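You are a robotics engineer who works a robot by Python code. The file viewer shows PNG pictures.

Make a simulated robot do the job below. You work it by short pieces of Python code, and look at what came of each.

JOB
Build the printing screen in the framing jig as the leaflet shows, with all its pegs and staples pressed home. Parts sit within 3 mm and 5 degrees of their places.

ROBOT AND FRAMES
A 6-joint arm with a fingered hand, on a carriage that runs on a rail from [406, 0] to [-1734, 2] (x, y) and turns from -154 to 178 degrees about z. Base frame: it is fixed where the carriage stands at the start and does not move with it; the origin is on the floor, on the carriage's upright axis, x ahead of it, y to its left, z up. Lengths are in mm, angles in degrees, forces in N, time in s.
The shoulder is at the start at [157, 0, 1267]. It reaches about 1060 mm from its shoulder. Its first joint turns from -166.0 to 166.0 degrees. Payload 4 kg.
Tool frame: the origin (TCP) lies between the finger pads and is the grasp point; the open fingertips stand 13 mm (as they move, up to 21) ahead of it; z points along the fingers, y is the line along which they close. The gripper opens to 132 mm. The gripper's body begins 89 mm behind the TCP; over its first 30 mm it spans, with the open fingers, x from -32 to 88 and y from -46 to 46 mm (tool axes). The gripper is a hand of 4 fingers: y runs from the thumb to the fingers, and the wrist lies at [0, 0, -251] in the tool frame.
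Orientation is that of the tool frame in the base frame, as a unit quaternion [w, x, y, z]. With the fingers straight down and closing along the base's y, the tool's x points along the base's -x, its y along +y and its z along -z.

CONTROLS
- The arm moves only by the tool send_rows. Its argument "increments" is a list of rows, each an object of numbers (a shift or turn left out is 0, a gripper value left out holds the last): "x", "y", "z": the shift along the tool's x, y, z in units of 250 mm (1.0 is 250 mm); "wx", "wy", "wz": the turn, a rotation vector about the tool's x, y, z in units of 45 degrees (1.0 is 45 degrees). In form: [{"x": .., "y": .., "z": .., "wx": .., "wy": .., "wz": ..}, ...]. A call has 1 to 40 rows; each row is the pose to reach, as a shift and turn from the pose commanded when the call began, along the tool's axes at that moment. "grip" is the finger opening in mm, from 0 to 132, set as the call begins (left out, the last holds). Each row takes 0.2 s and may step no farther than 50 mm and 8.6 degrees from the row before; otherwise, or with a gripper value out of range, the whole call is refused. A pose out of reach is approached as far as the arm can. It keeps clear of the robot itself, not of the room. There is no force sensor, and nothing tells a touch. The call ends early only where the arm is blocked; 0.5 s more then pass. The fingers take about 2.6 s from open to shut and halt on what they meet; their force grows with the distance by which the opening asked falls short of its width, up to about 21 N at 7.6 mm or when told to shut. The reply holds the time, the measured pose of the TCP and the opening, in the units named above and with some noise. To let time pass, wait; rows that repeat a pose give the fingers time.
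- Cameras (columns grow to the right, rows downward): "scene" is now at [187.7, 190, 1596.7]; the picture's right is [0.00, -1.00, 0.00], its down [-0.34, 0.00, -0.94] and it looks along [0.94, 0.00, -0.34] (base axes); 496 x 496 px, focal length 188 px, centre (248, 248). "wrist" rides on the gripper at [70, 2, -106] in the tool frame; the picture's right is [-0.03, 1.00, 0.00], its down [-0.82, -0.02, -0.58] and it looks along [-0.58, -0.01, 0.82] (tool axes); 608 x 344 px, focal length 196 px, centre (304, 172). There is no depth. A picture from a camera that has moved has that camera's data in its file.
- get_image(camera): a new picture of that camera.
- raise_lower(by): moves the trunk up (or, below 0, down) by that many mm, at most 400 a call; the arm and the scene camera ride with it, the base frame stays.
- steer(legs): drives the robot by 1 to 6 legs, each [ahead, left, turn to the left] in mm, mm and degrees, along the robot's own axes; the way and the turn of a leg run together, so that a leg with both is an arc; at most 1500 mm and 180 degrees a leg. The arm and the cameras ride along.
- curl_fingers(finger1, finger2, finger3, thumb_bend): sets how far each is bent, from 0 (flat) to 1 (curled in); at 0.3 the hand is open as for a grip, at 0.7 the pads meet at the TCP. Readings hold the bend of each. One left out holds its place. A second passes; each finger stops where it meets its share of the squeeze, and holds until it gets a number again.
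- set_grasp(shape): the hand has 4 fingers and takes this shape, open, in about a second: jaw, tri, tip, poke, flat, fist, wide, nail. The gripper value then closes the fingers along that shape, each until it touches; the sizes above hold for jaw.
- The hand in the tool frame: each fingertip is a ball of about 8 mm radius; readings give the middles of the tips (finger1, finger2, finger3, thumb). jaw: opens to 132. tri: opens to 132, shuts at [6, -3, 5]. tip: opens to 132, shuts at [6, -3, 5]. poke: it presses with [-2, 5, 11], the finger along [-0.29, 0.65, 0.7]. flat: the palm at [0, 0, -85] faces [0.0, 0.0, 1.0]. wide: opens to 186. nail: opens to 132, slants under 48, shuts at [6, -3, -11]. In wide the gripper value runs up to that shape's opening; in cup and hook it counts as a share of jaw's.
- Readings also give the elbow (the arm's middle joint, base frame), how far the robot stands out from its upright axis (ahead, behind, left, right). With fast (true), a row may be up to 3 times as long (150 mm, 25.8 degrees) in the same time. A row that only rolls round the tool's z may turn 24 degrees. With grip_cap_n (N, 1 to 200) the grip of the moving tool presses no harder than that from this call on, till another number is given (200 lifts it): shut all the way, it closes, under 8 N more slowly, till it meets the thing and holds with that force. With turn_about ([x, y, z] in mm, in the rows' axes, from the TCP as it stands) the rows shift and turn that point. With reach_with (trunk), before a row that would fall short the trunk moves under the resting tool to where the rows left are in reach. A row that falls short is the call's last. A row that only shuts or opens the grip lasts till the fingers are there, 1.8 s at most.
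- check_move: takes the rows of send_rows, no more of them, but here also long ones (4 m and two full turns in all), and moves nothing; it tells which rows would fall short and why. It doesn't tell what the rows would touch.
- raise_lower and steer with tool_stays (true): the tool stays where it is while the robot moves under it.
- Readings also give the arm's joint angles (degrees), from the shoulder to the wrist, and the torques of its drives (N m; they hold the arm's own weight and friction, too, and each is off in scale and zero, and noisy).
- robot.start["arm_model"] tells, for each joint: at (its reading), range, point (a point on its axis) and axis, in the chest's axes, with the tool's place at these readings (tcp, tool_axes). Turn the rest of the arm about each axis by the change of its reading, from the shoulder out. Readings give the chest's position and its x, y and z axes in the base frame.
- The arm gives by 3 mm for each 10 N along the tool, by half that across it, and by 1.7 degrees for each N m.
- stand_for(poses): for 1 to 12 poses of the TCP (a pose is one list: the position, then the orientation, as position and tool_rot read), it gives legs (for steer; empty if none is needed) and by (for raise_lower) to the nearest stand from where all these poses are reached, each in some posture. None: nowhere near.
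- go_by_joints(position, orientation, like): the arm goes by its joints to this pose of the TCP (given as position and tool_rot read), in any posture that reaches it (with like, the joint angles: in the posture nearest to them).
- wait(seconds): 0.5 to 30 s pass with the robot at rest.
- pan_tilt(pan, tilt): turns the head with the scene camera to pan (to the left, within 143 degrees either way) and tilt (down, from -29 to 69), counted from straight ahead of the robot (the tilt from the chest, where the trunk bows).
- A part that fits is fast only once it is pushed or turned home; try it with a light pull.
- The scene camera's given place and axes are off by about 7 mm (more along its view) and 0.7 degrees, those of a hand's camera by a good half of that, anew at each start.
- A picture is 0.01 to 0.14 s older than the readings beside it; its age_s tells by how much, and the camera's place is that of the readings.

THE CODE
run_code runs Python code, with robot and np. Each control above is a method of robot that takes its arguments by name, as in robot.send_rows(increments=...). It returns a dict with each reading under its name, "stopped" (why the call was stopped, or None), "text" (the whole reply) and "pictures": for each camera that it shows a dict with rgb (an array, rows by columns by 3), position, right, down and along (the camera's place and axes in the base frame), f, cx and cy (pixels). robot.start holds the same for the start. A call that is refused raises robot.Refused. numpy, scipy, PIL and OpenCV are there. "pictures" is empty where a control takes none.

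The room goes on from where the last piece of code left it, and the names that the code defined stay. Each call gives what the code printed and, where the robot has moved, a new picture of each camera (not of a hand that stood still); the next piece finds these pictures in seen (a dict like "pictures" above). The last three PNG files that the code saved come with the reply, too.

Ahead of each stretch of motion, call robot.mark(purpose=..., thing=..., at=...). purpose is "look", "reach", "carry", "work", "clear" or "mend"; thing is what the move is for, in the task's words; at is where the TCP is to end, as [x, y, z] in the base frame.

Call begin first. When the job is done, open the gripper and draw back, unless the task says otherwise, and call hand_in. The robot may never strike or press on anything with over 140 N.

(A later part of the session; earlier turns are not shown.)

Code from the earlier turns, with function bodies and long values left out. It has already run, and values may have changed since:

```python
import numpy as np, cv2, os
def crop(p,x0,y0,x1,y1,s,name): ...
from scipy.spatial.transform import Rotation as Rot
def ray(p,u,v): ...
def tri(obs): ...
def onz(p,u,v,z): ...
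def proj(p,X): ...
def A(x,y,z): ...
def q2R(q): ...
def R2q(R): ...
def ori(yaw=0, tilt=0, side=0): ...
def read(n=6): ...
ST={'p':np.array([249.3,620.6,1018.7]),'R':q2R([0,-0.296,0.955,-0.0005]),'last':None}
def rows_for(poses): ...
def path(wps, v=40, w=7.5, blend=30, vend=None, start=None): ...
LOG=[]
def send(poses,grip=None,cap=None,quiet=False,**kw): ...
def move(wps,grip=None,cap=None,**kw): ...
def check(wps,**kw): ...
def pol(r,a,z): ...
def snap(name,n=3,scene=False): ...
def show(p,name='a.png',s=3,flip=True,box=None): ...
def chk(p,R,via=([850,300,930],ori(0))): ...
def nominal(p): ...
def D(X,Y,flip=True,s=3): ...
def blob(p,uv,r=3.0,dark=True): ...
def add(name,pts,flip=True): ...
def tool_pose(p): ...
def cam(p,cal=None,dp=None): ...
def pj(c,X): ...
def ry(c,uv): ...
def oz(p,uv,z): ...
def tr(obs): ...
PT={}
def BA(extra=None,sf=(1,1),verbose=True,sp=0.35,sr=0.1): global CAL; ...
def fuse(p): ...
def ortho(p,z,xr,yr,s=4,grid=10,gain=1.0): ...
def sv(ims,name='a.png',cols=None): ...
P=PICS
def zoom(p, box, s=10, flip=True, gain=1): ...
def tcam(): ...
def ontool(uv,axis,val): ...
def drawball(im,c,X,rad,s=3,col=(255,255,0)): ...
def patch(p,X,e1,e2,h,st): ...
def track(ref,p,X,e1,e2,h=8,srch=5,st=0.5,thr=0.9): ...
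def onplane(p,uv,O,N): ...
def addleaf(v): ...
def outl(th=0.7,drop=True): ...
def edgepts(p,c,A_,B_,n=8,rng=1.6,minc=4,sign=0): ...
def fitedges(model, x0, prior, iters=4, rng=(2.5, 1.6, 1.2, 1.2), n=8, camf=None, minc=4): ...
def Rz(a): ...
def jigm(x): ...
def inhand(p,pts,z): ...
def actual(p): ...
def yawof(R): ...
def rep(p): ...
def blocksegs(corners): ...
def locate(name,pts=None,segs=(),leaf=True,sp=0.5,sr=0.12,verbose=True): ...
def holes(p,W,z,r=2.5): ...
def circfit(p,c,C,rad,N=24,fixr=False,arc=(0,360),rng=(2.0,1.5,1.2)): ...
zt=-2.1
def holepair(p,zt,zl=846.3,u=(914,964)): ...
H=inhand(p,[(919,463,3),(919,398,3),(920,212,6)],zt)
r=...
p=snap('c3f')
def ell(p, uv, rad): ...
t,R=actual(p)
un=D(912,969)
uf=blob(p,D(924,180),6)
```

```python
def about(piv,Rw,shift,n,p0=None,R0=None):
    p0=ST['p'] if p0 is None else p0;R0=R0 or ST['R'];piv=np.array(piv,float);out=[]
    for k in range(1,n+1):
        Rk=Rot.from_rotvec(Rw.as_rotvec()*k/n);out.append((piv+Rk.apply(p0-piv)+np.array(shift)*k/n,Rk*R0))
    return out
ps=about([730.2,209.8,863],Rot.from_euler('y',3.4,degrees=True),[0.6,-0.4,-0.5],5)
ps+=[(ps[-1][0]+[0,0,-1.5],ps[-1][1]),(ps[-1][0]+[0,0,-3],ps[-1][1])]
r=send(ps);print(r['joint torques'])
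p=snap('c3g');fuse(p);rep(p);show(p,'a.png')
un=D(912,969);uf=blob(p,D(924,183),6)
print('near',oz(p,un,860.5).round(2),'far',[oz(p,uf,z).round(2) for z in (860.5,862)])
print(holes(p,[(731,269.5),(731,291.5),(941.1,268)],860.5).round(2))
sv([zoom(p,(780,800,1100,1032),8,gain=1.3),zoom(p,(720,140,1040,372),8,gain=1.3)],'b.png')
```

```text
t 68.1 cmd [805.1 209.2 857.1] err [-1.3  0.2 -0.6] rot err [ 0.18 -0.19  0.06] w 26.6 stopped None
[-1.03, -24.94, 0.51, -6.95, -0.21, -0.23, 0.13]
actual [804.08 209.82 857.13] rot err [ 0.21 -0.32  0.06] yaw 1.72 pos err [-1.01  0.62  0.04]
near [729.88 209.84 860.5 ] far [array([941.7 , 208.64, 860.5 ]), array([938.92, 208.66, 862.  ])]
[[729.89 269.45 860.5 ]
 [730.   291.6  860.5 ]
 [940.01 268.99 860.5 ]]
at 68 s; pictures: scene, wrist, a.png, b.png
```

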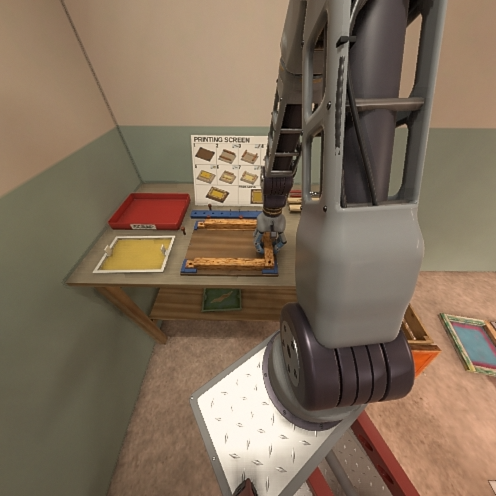

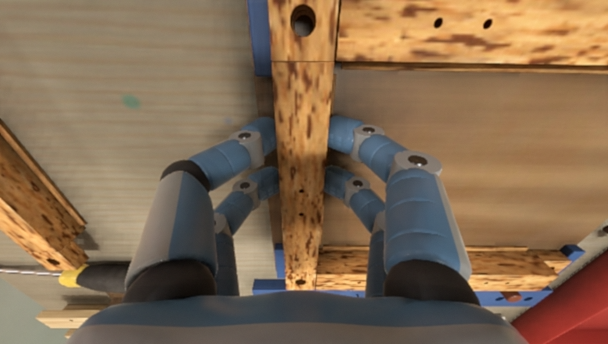

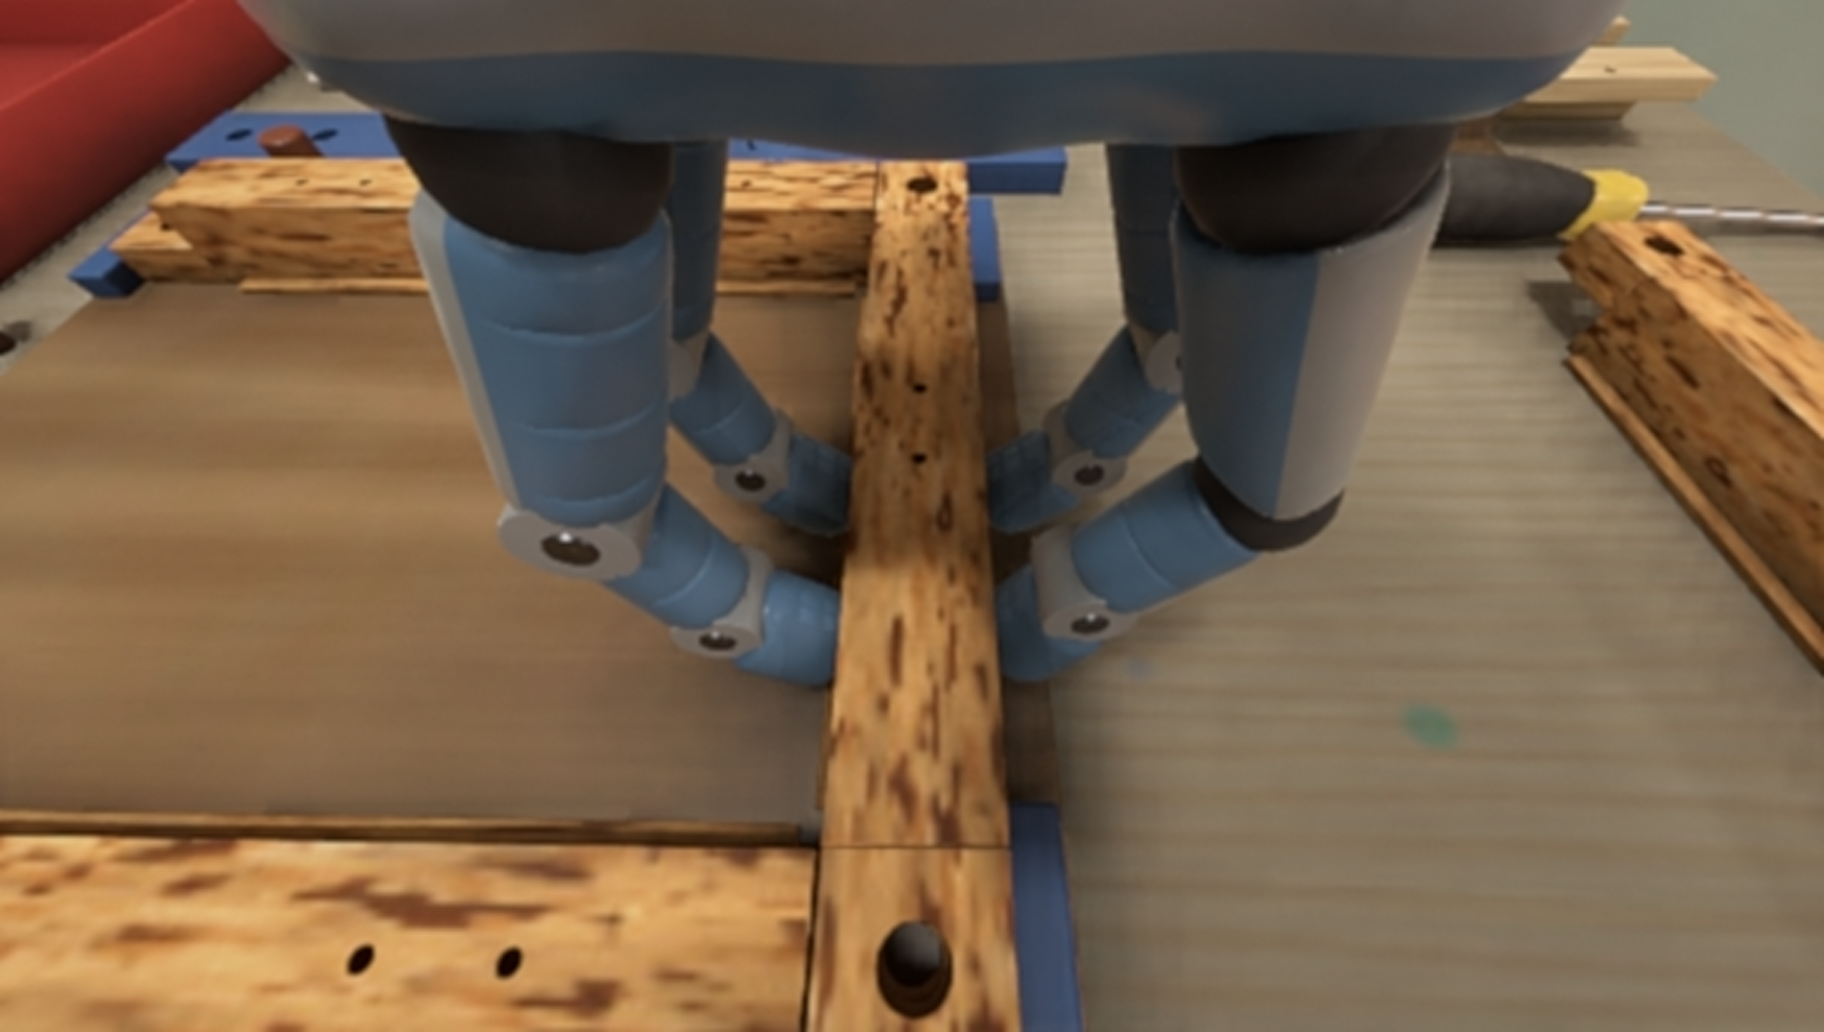

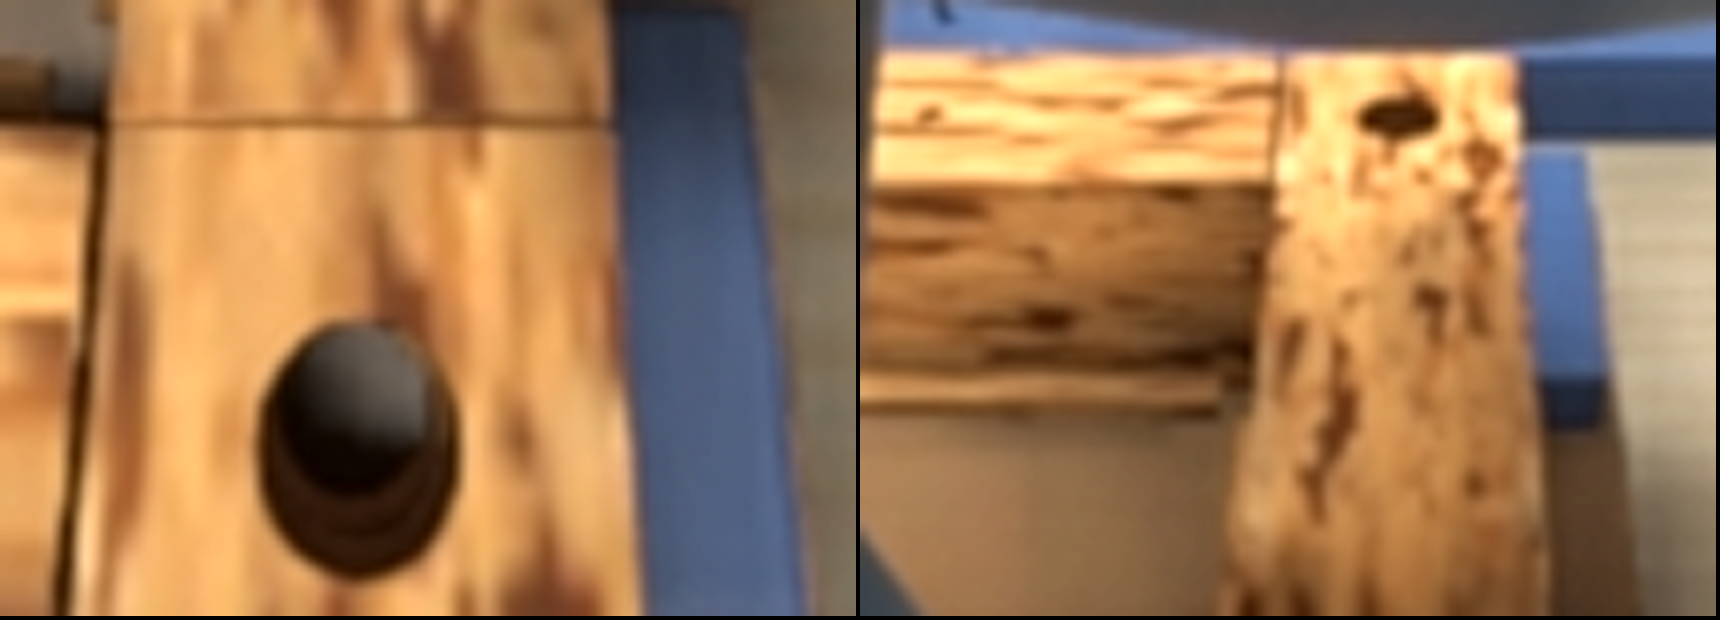

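```python
ps=about([730.5,209.8,860],Rz(0.28),[0.1,0.3,0],2);ps+=[(ps[-1][0]+[0,0,-1.5],ps[-1][1])]
r=send(ps);print(r['joint torques'])
p=snap('c3h');fuse(p);rep(p)
un=blob(p,D(914,967),15);uf=blob(p,D(921,183),6)
print('near',oz(p,D(914,968),860.5).round(2),'far',[oz(p,uf,z).round(2) for z in (860.5,862)])
print(holes(p,[(731,269.5),(731,291.5),(941.1,268)],860.5).round(2))
sv([zoom(p,(780,800,1100,1032),8,gain=1.3),zoom(p,(720,140,1040,372),8,gain=1.3)],'b.png')
```

```text
t 68.7 cmd [805.2 209.9 855.6] err [-1.  -0.5  1. ] rot err [ 0.19 -0.53 -0.22] w 26.6 stopped None
[-1.71, -23.15, 0.6, -5.26, -0.19, -0.02, 0.18]
actual [805.28 209.4  857.16] rot err [ 0.29 -0.51 -0.23] yaw 1.72 pos err [ 0.09 -0.46  1.57]
near [731.2  209.14 860.5 ] far [array([943.21, 208.22, 860.5 ]), array([940.41, 208.23, 862.  ])]
[[730.69 268.91 860.5 ]
 [730.78 291.04 860.5 ]
 [941.62 268.57 860.5 ]]
at 69 s; pictures: scene, wrist, b.png
```

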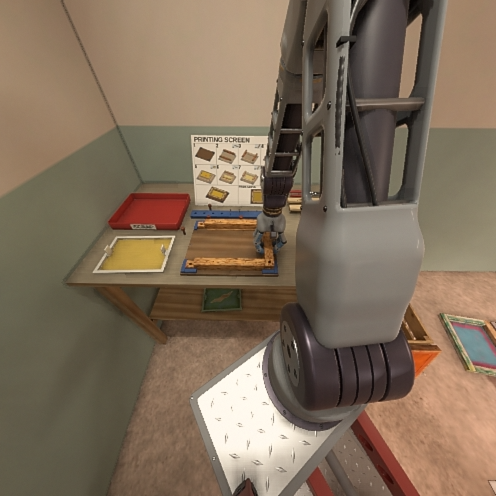

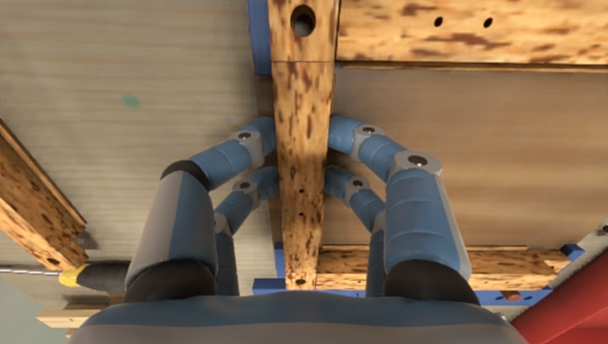

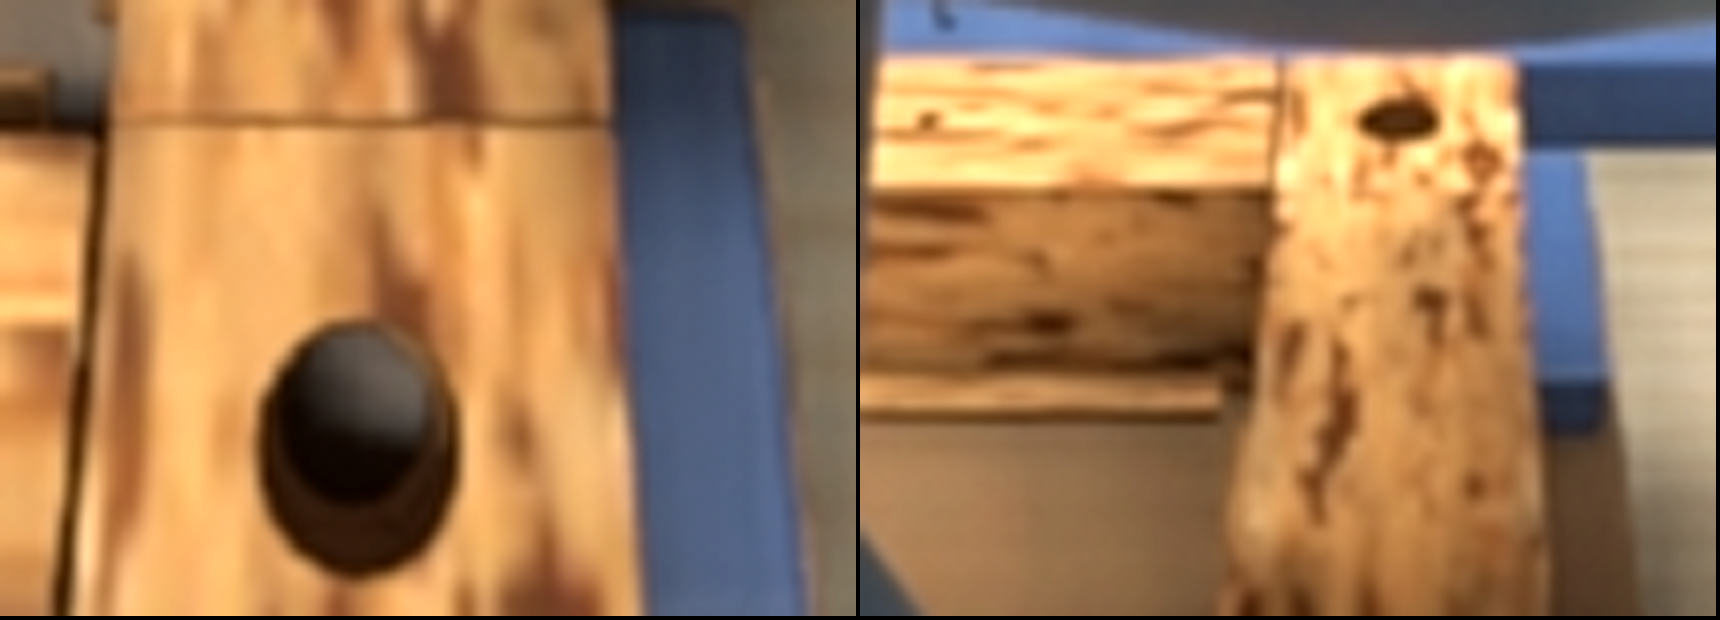

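```python
ps=[(ST['p']+[0,0,1.5],ST['R'])];ps+=about([730.5,209.8,860],Rz(0.35),[-0.2,0.5,0],2,ps[0][0])
r=send(ps);print(r['joint torques'])
p=snap('c3i');fuse(p);rep(p)
uf=blob(p,D(921,183),6)
print('near',oz(p,D(914,968),860.5).round(2),'far',[oz(p,uf,z).round(2) for z in (860.5,862)])
print(holes(p,[(731,269.5),(731,291.5),(941.1,268)],860.5).round(2))
sv([zoom(p,(780,800,1100,1032),8,gain=1.3),zoom(p,(720,140,1040,372),8,gain=1.3)],'b.png')
```

```text
t 69.5 cmd [805.  210.8 857.1] err [ 0.3 -0.9  0.3] rot err [ 0.2  -0.19 -0.11] w 26.6 stopped None
[-3.12, -24.47, 0.51, -6.25, -0.12, 0.3, 0.09]
actual [804.73 210.54 857.38] rot err [ 0.28 -0.13 -0.1 ] yaw 2.2 pos err [-0.26 -0.29  0.29]
near [730.61 209.65 860.5 ] far [array([942.35, 209.39, 860.5 ]), array([939.59, 209.39, 862.  ])]
[[730.14 269.02 860.5 ]
 [730.19 291.17 860.5 ]
 [941.25 268.77 860.5 ]]
at 69 s; pictures: scene, wrist, b.png
```

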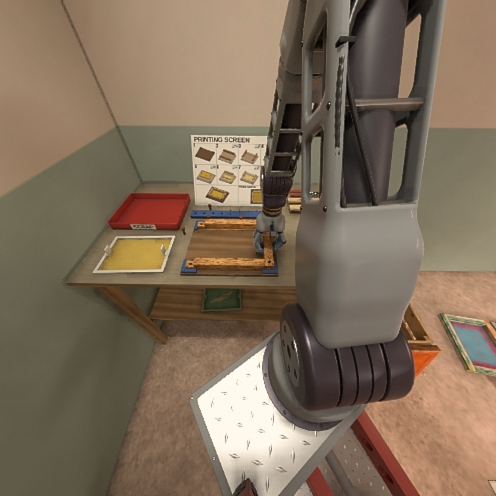

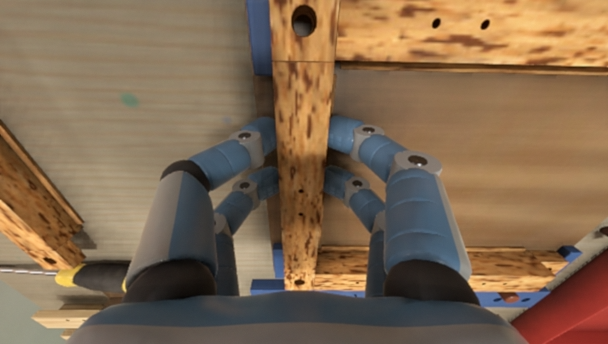

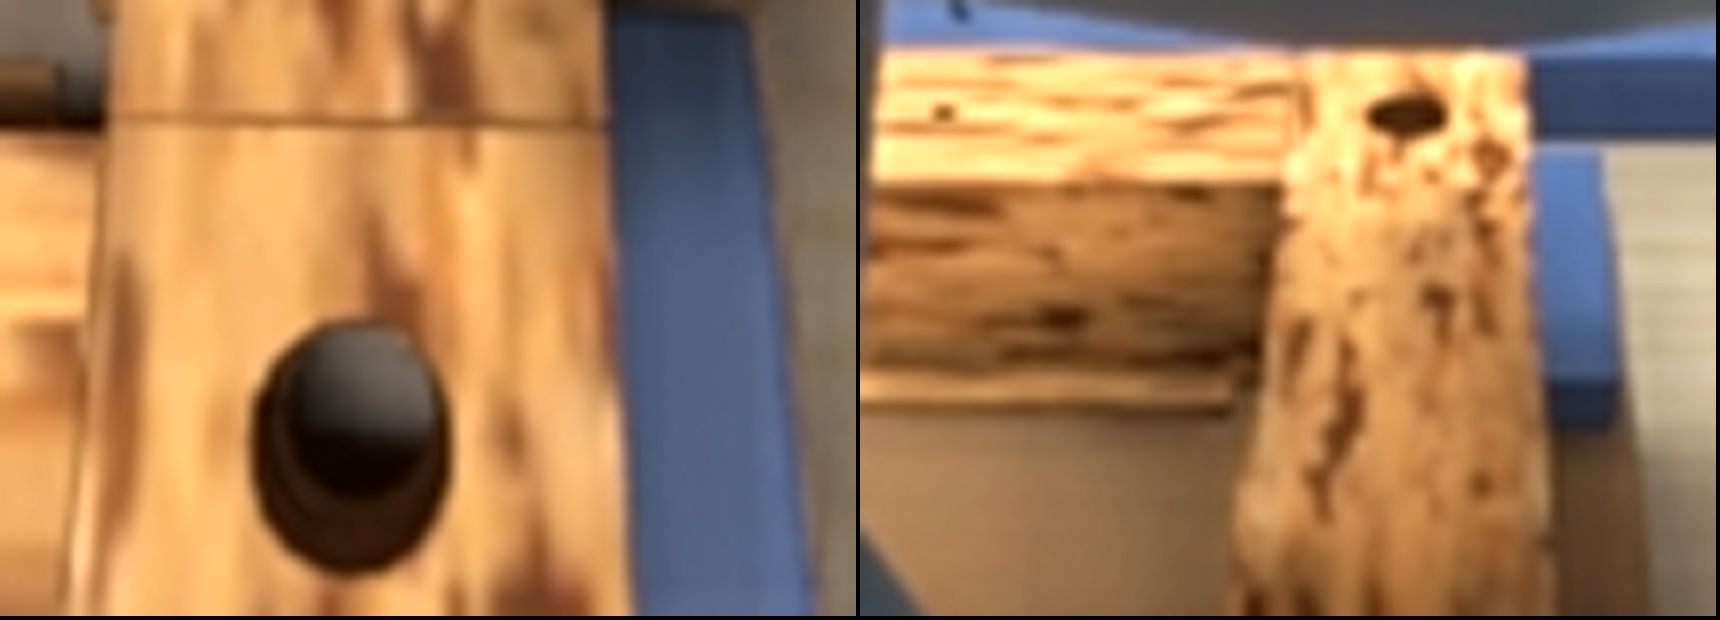

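```python
robot.mark(purpose="clear",thing="short frame bar 1",at=[803,200,895])
p0=ST['p'].copy()
send([(p0+[0,-0.3,-0.3],ST['R'])]*3,grip=38)
robot.mark(purpose="reach",thing="short frame bar 2",at=[790,-41,846])
move([(p0+[0,0,22],None,12),([798,170,915],ori(0))],grip=37)
p=snap('d3');fuse(p);rep(p);show(p,'a.png')
sv([zoom(P['bars1'],(1400,760,1824,1032),6,gain=1.2),zoom(P['bars2'],(1280,400,1740,960),4,gain=1.2),zoom(P['g3'],(1200,300,1824,1000),3,gain=1.2),zoom(P['c2c'],(0,0,420,240),7,gain=1.2)],'b.png',cols=2)
```

```text
t 71.0 cmd [805.  210.5 856.8] err [-1.9 -1.4 -0.8] rot err [ 0.31 -0.07 -0.22] w 38.6 stopped None
t 72.4 cmd [798. 170. 915.] err [-1.4  1.2 -0.6] rot err [ 0.11 -0.11 -0.23] w 38.5 stopped None
actual [797.28 170.7  914.87] rot err [ 0.13 -0.16 -0.18] yaw -0.18 pos err [-0.72  0.7  -0.13]
at 72 s; pictures: scene, wrist, a.png, b.png
```

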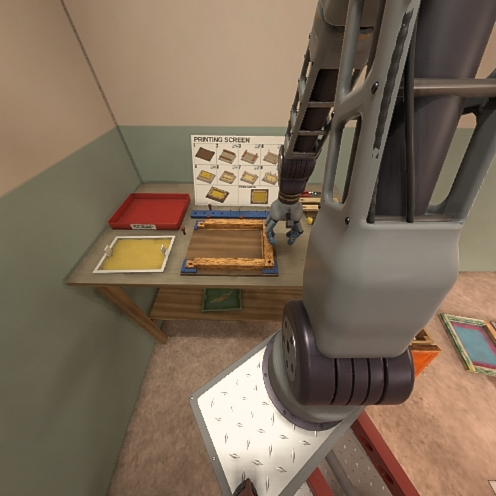

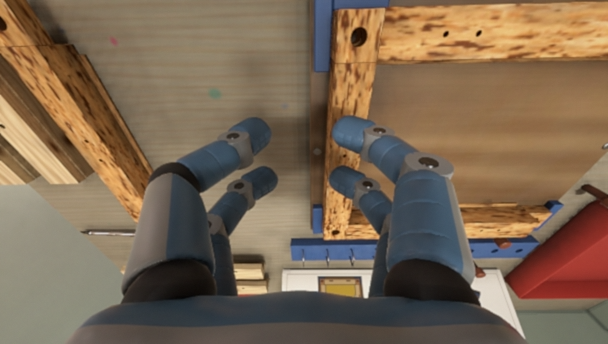

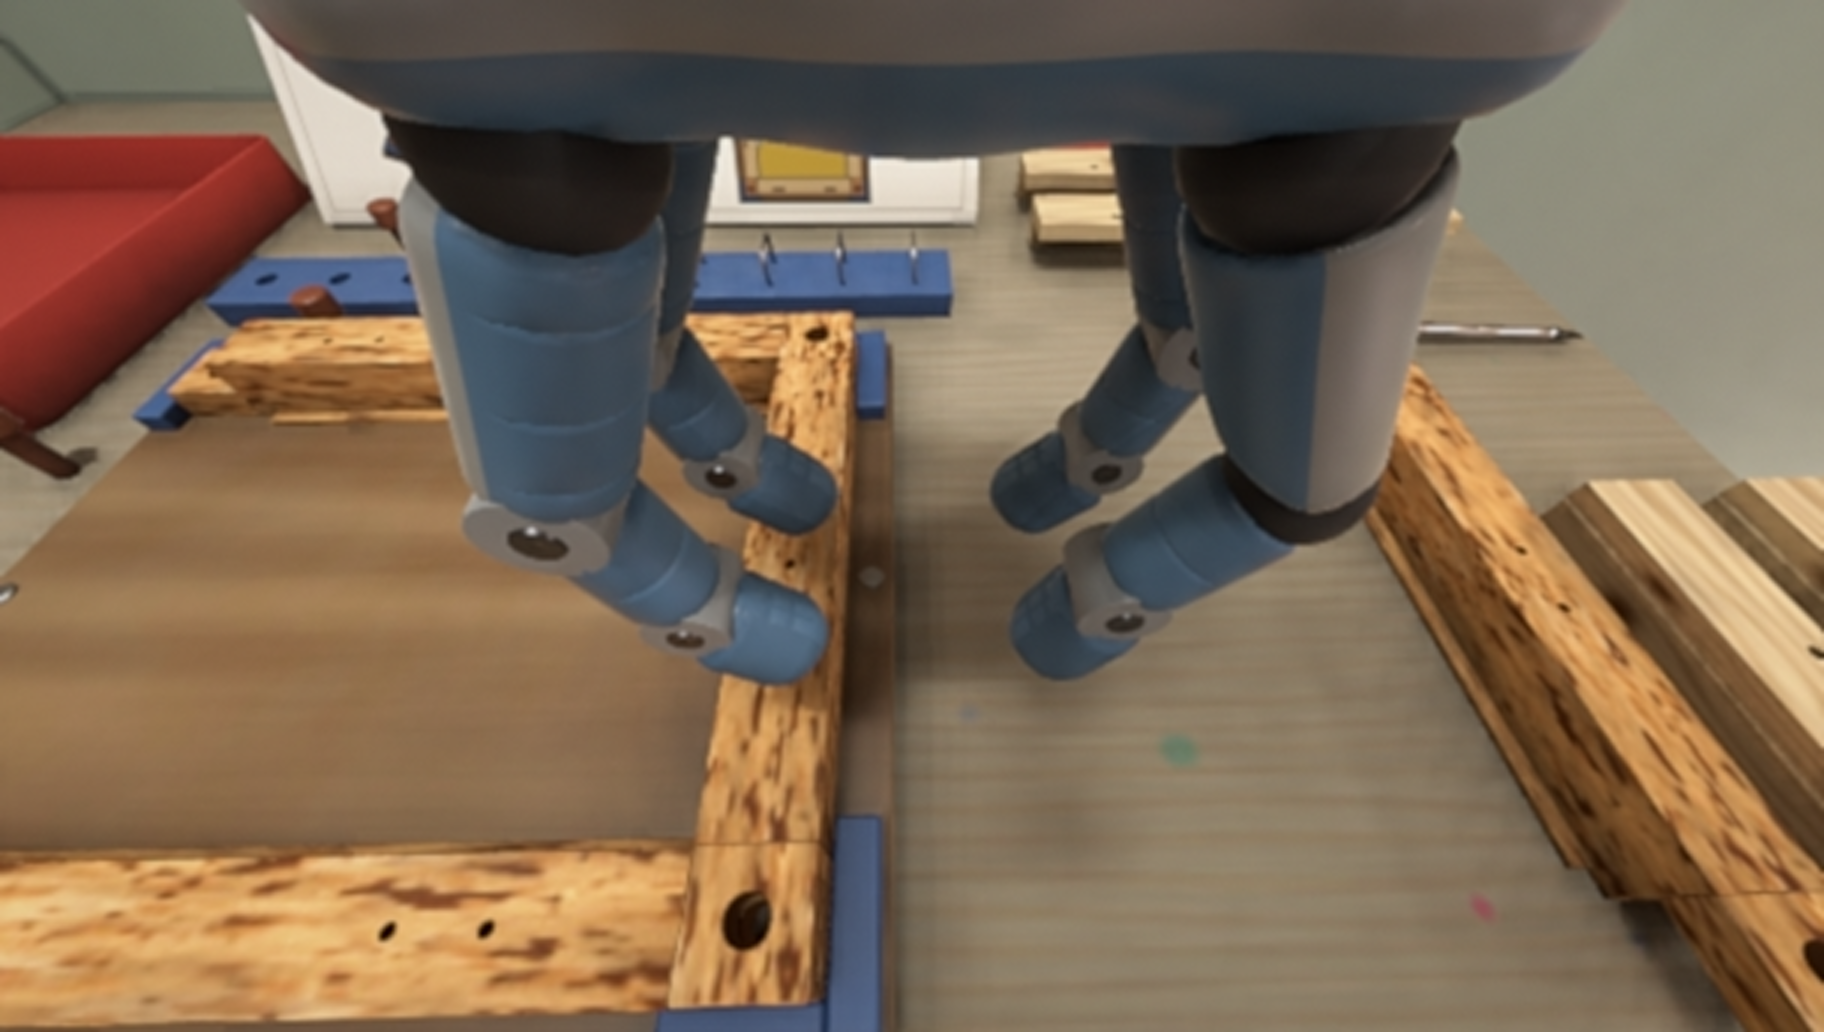

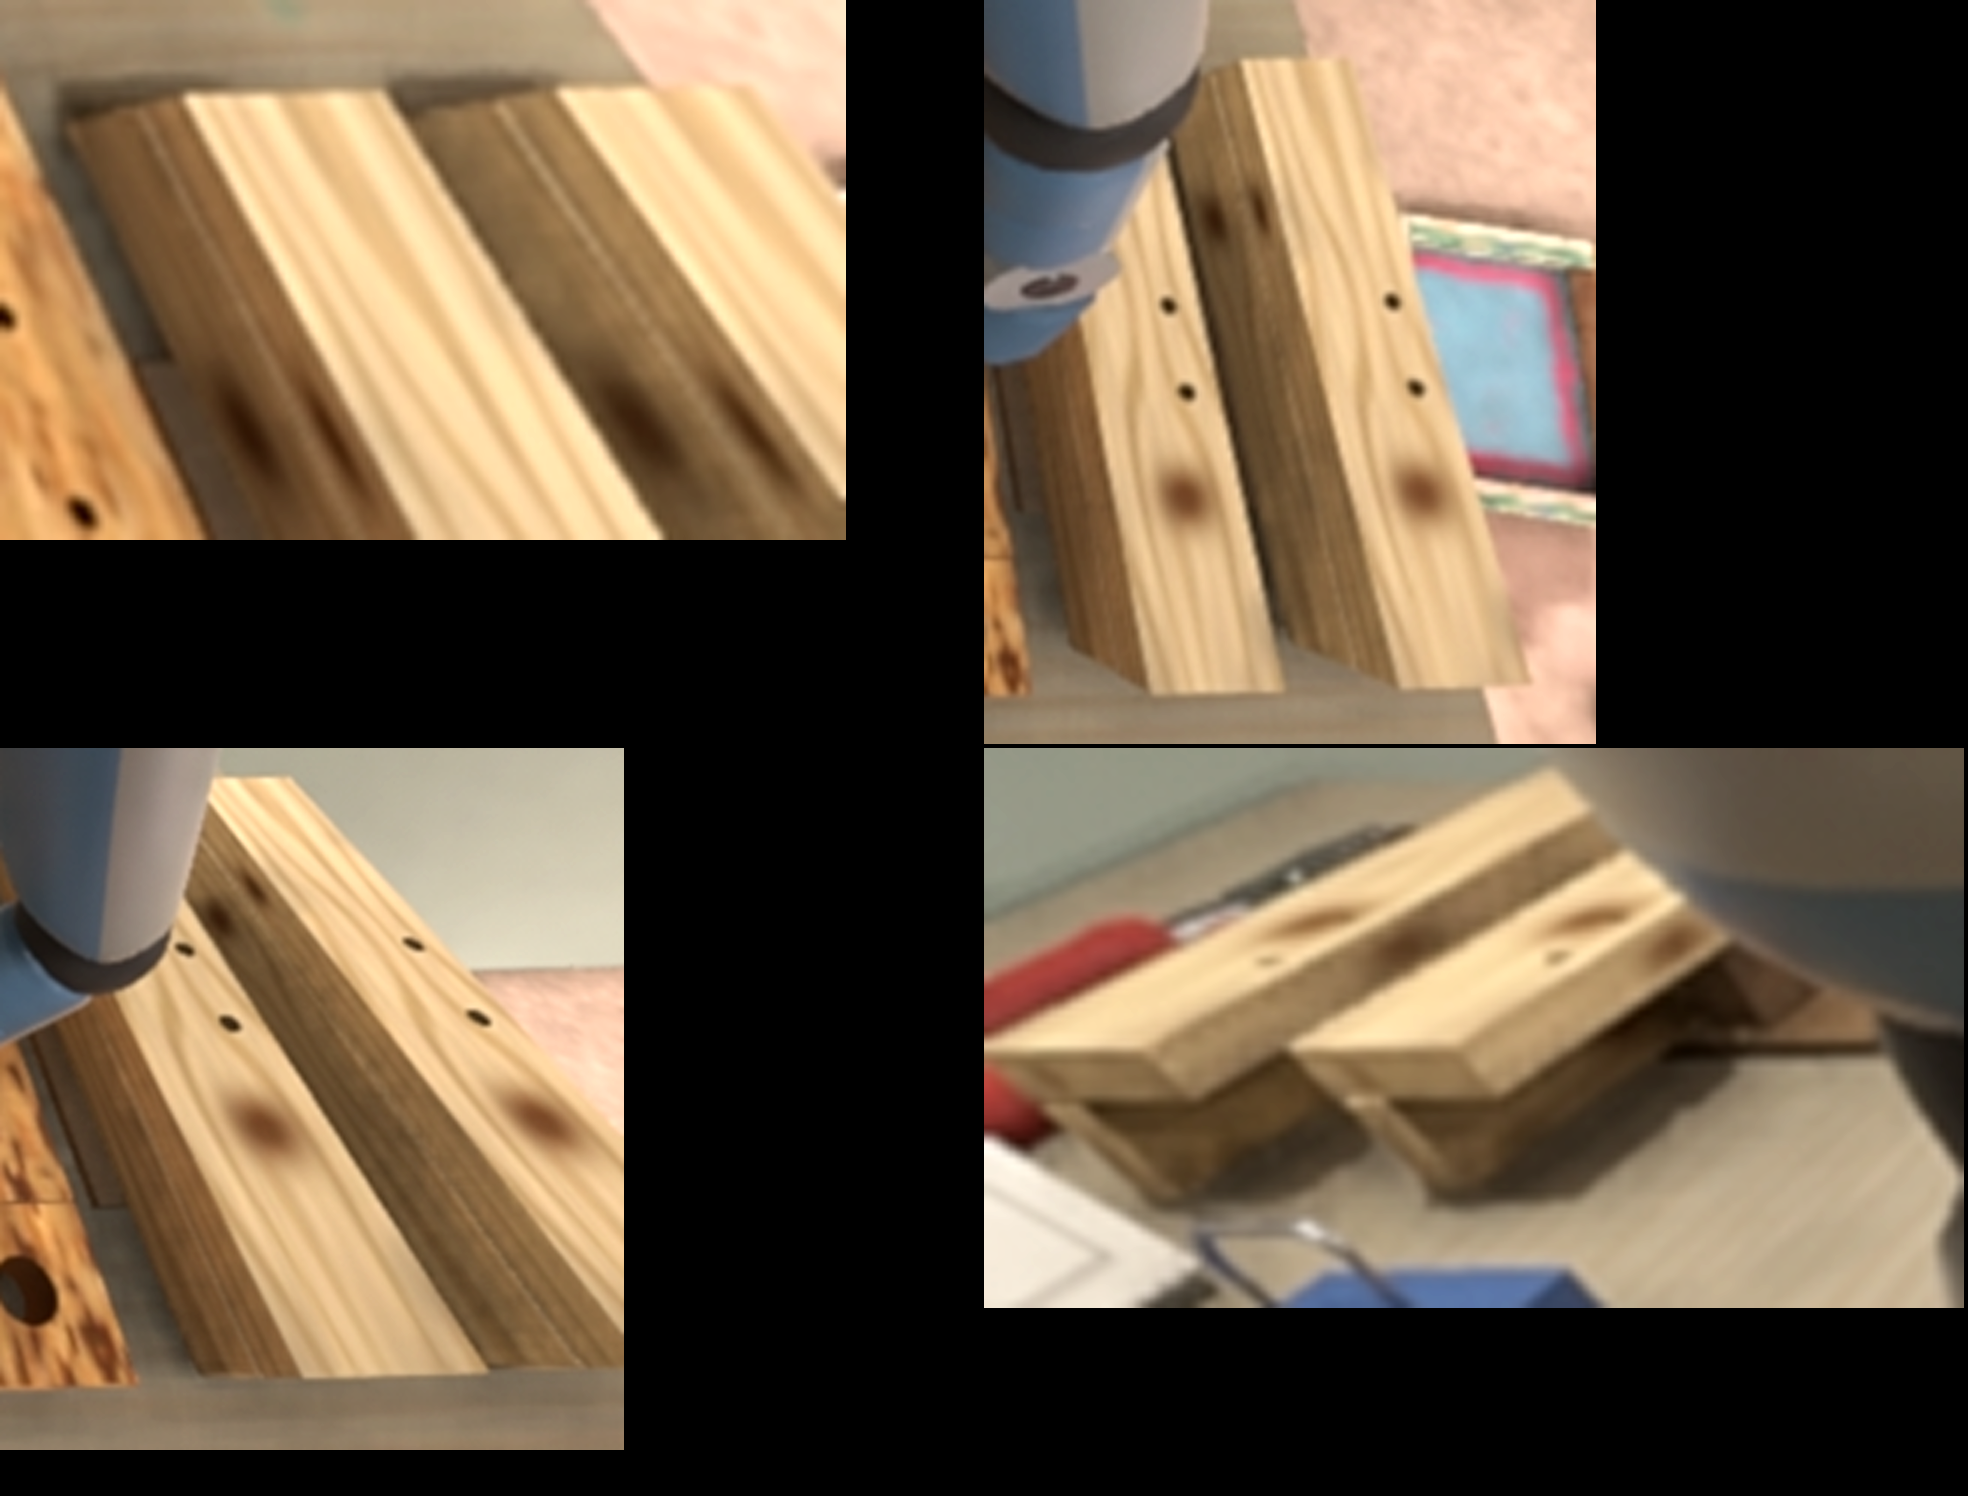

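```python
for n,o in dict(s1a=[('bars2',D(1419,631)),('g3',D(1384,501))],s1b=[('bars2',D(1433,696)),('g3',D(1430,575))],s2a=[('bars2',D(1587,628)),('g3',D(1612,496))],s2b=[('bars2',D(1605,693)),('g3',D(1678,569))],
   s1NL=[('bars2',D(1405,920)),('g3',D(1502,929))],s1FL=[('bars1',D(1493,808)),('d3',D(1589,481)),('g2',D(1586,600))]).items():
    X,e=tr([(P[a],blob(P[a],b,3) if len(n)==3 else b) for a,b in o]);print(n,X.round(1),e)
r=move([([791,-10,905],ori(0)),([790,-41,888],ori(0.2)),([790,-41,866],ori(0.2),15)],grip=36)
p=snap('g4');fuse(p);rep(p);show(p,'a.png')
print(holes(p,[PT[k][:2] for k in ['b4a','b4b']],848.8).round(2),holes(p,[(716,-41),(926,-41.5)],848.8,5.5).round(2))
```

```text
s1a [ 792.  -105.9  852.4] [0.18, 0.23]
s1b [ 770.1 -106.   852.2] [0.14, 0.19]
s2a [ 791.9 -165.9  852.2] [0.13, 0.17]
s2b [ 770.1 -165.5  852.2] [0.19, 0.28]
s1NL [702.3 -83.1 850.5] [0.07, 0.14]
s1FL [860.6 -84.5 850.7] [0.67, 0.52, 1.75]
t 74.7 cmd [790. -41. 866.] err [-0.4  0.4 -0.7] rot err [ 0.   -0.11  0.14] w 34.0 stopped None
actual [789.33 -40.35 865.2 ] rot err [ 0.04 -0.1   0.15] yaw 0.35 pos err [-0.67  0.65 -0.8 ]
[[832.82 -41.08 848.8 ]
 [810.84 -41.49 848.8 ]] [[716.25 -42.54 848.8 ]
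 [927.09 -40.67 848.8 ]]
at 75 s; pictures: scene, wrist, a.png
```

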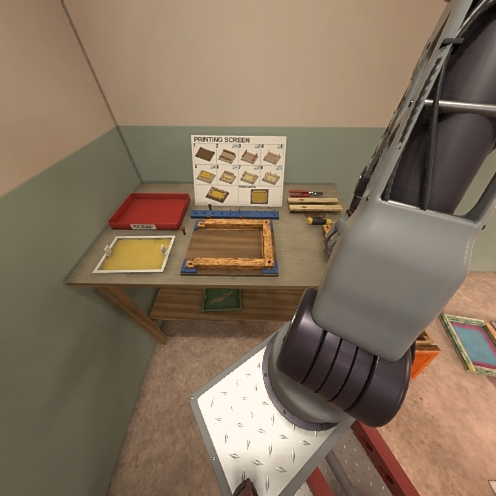

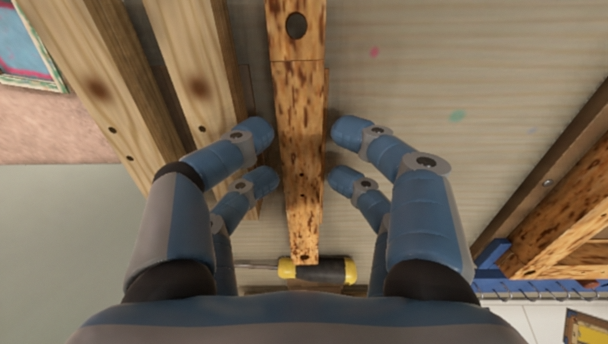

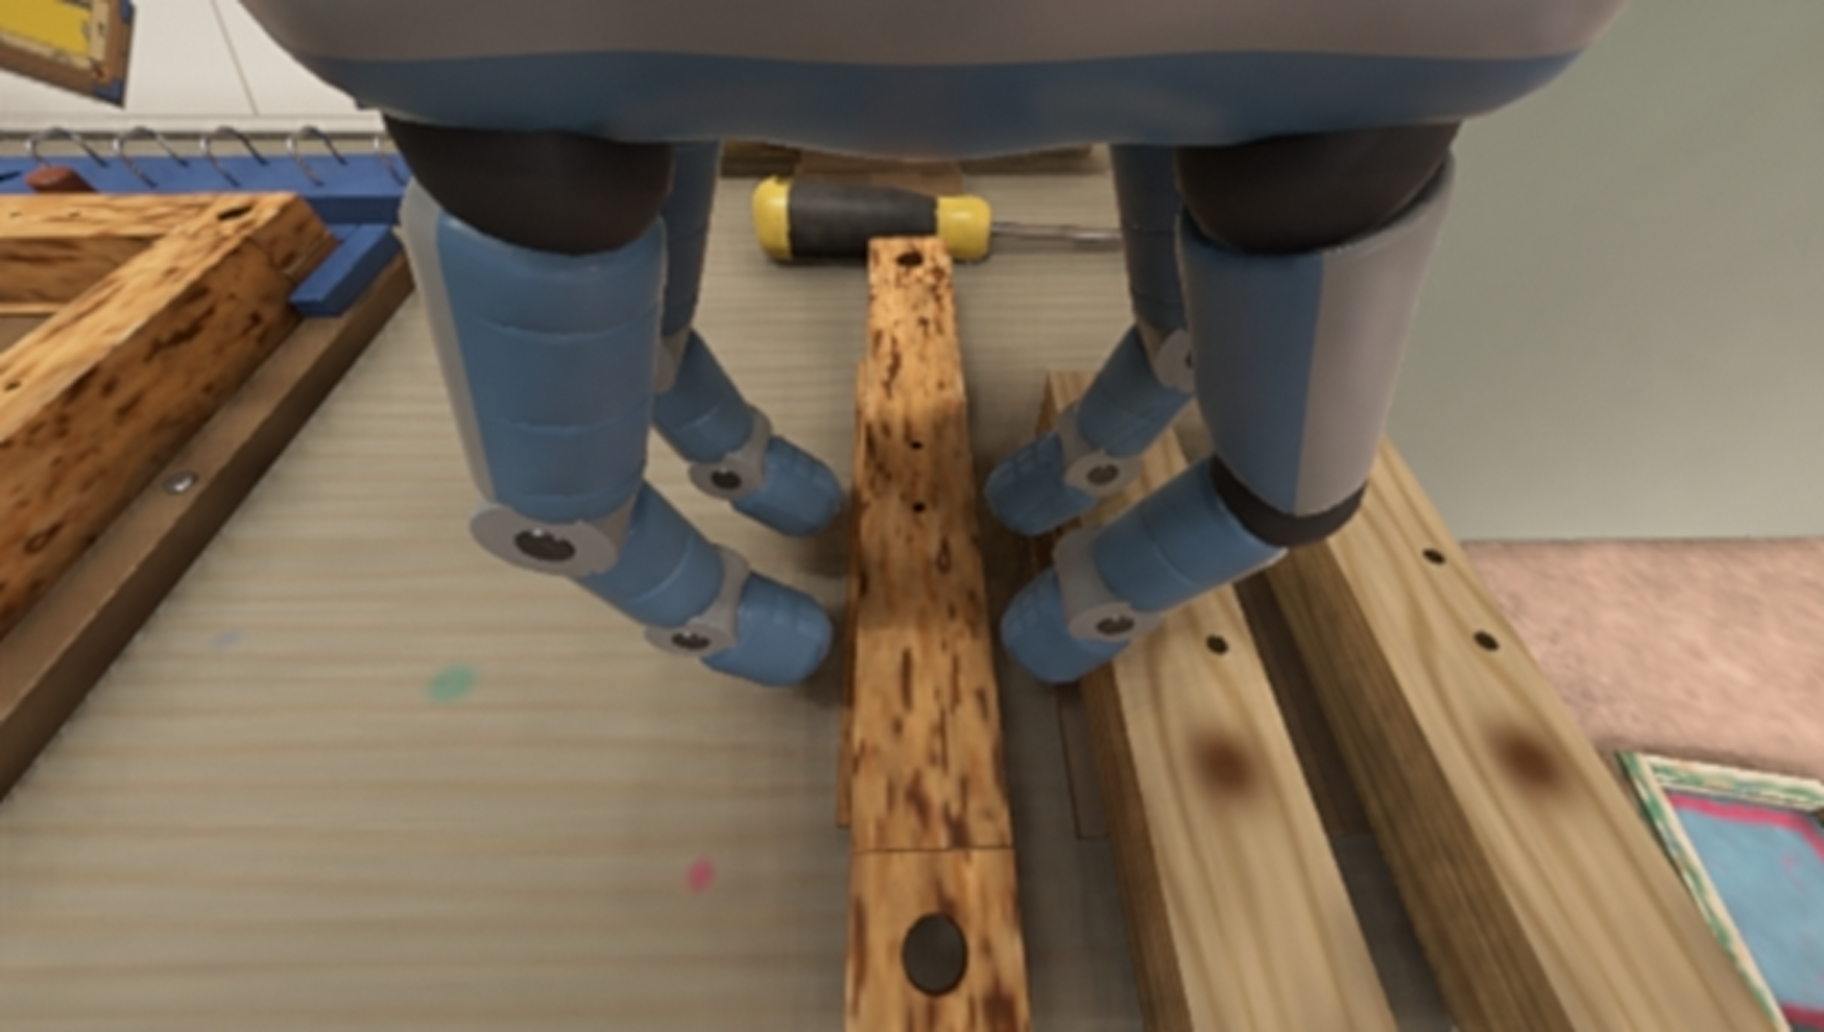

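```python
r=move([([790.8,-41,848.3],ori(0.3),8)])
r=send([(ST['p'],ST['R'])],grip=0,cap=20)
p=snap('g4c');fuse(p);rep(p);print(r['fingertips'])
zt4=-(848.6-actual(p)[0][2]);print(zt4)
print(inhand(p,[(919,463,3),(919,398,3),(912,212,6)],zt4).round(2))
show(p,'b.png',s=2)
W=[([790.8,-41,868],ori(0),12),([795,-20,905],ori(-3),25),([830,220,910],ori(-90)),([867.5,470,905],ori(-175)),([867.5,480.5,895],ori(-180),20),([867.5,480.5,880],ori(-180),12)]
check(W)
```

```text
t 75.8 cmd [790.8 -41.  848.3] err [-1.4  0.3  1.3] rot err [-0.34 -0.34 -0.19] w 33.7 stopped None
t 77.0 cmd [790.8 -41.  848.3] err [-1.2  0.3 -1.3] rot err [-0.11 -0.11  0.04] w 24.7 stopped None
actual [789.68 -40.36 846.61] rot err [ 0.08 -0.07  0.03] yaw 0.33 pos err [-1.12  0.64 -1.69]
[[18.6, 20.5, 4.6], [-17.1, 18.6, 4.7], [-17.7, -20.0, 5.0], [18.6, -20.8, 4.9]]
-1.9860145403548586
[[ -20.12   -0.32   -1.99]
 [ -42.33   -0.56   -1.99]
 [-136.55   -2.75   -1.99]]
would fall short: row 29, 30 (row 29: joint 6 at its end (1 is at the shoulder); short by 2.0 mm and 60.0 degrees; another posture of the arm reaches the last pose; with reach_with the robot looks for a place from which the rows are in reach)
fingertips at the last pose, as now bent (base frame): [[885.0, 460.0, 875.0], [849.0, 461.0, 875.0], [849.0, 500.0, 875.0], [886.0, 500.0, 875.0]]
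at 77 s; pictures: scene, wrist, b.png
```

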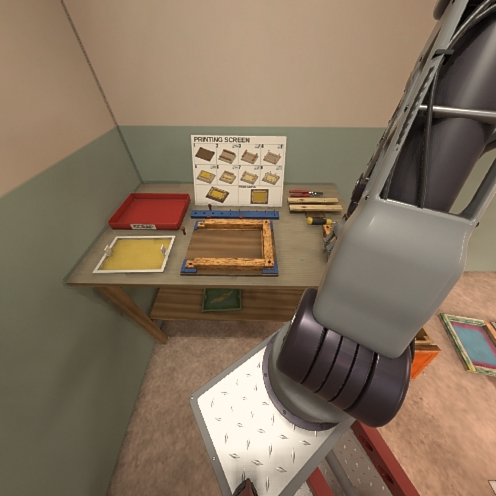

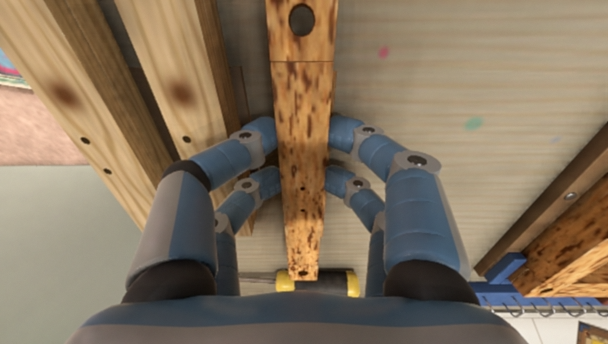

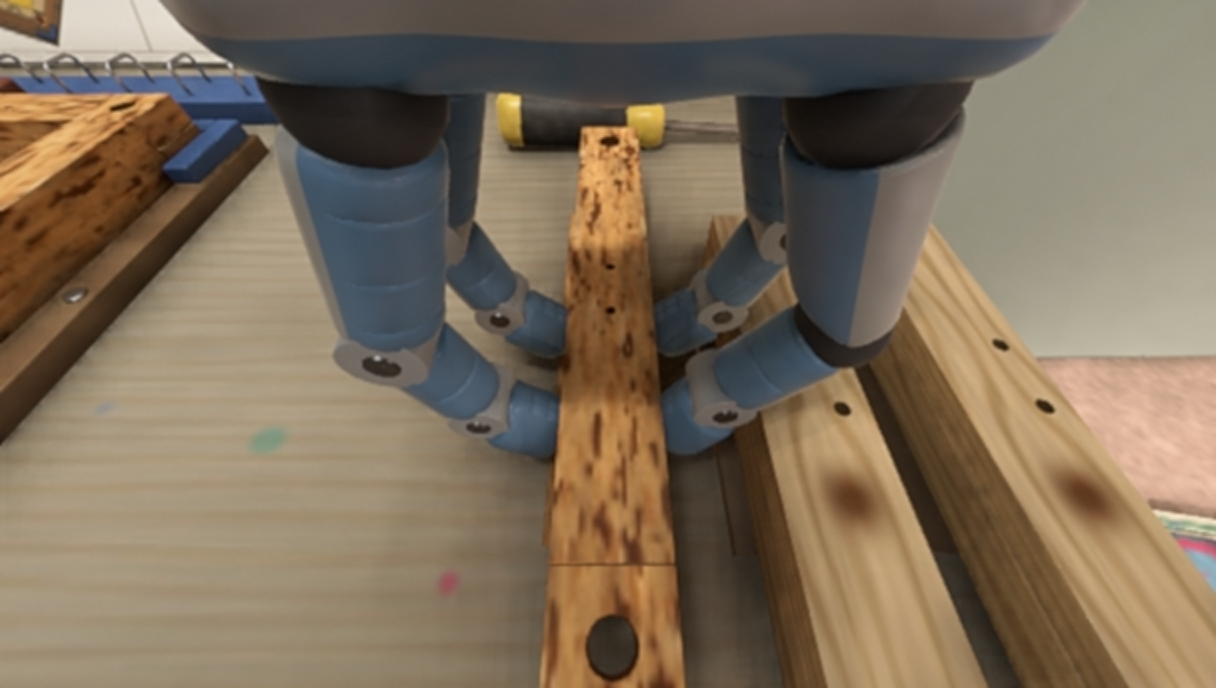

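```python
robot.mark(purpose="carry",thing="short frame bar 2",at=[867,480,859])
W=[([790.8,-41,868],ori(0),12),([795,-20,905],ori(-3),25),([830,220,910],ori(-90)),([867,470,905],ori(-174)),([867,480.8,895],ori(-178.8),20),([867,480.8,878],ori(-178.8),12)]
t=robot.check_move(increments=rows_for(path(W)))['text'];print(t)
assert 'every row' in t
r=move(W)
p=snap('c4');fuse(p);rep(p);show(p,'a.png');print(r['joint angles'])
```

```text
every row is in reach
fingertips at the last pose, as now bent (base frame): [[885.0, 461.0, 873.0], [849.0, 461.0, 873.0], [848.0, 500.0, 873.0], [885.0, 501.0, 873.0]]
t 83.3 cmd [867.  480.8 878. ] err [-0.6  0.9 -1. ] rot err [-0.23 -0.35  0.06] w 24.6 stopped None
actual [866.83 481.23 877.42] rot err [-0.26 -0.28  0.04] yaw -178.76 pos err [-0.17  0.43 -0.58]
[-0.8, 36.7, 0.0, 104.2, -0.4, 38.9, 124.4]
at 83 s; pictures: scene, wrist, a.png
```

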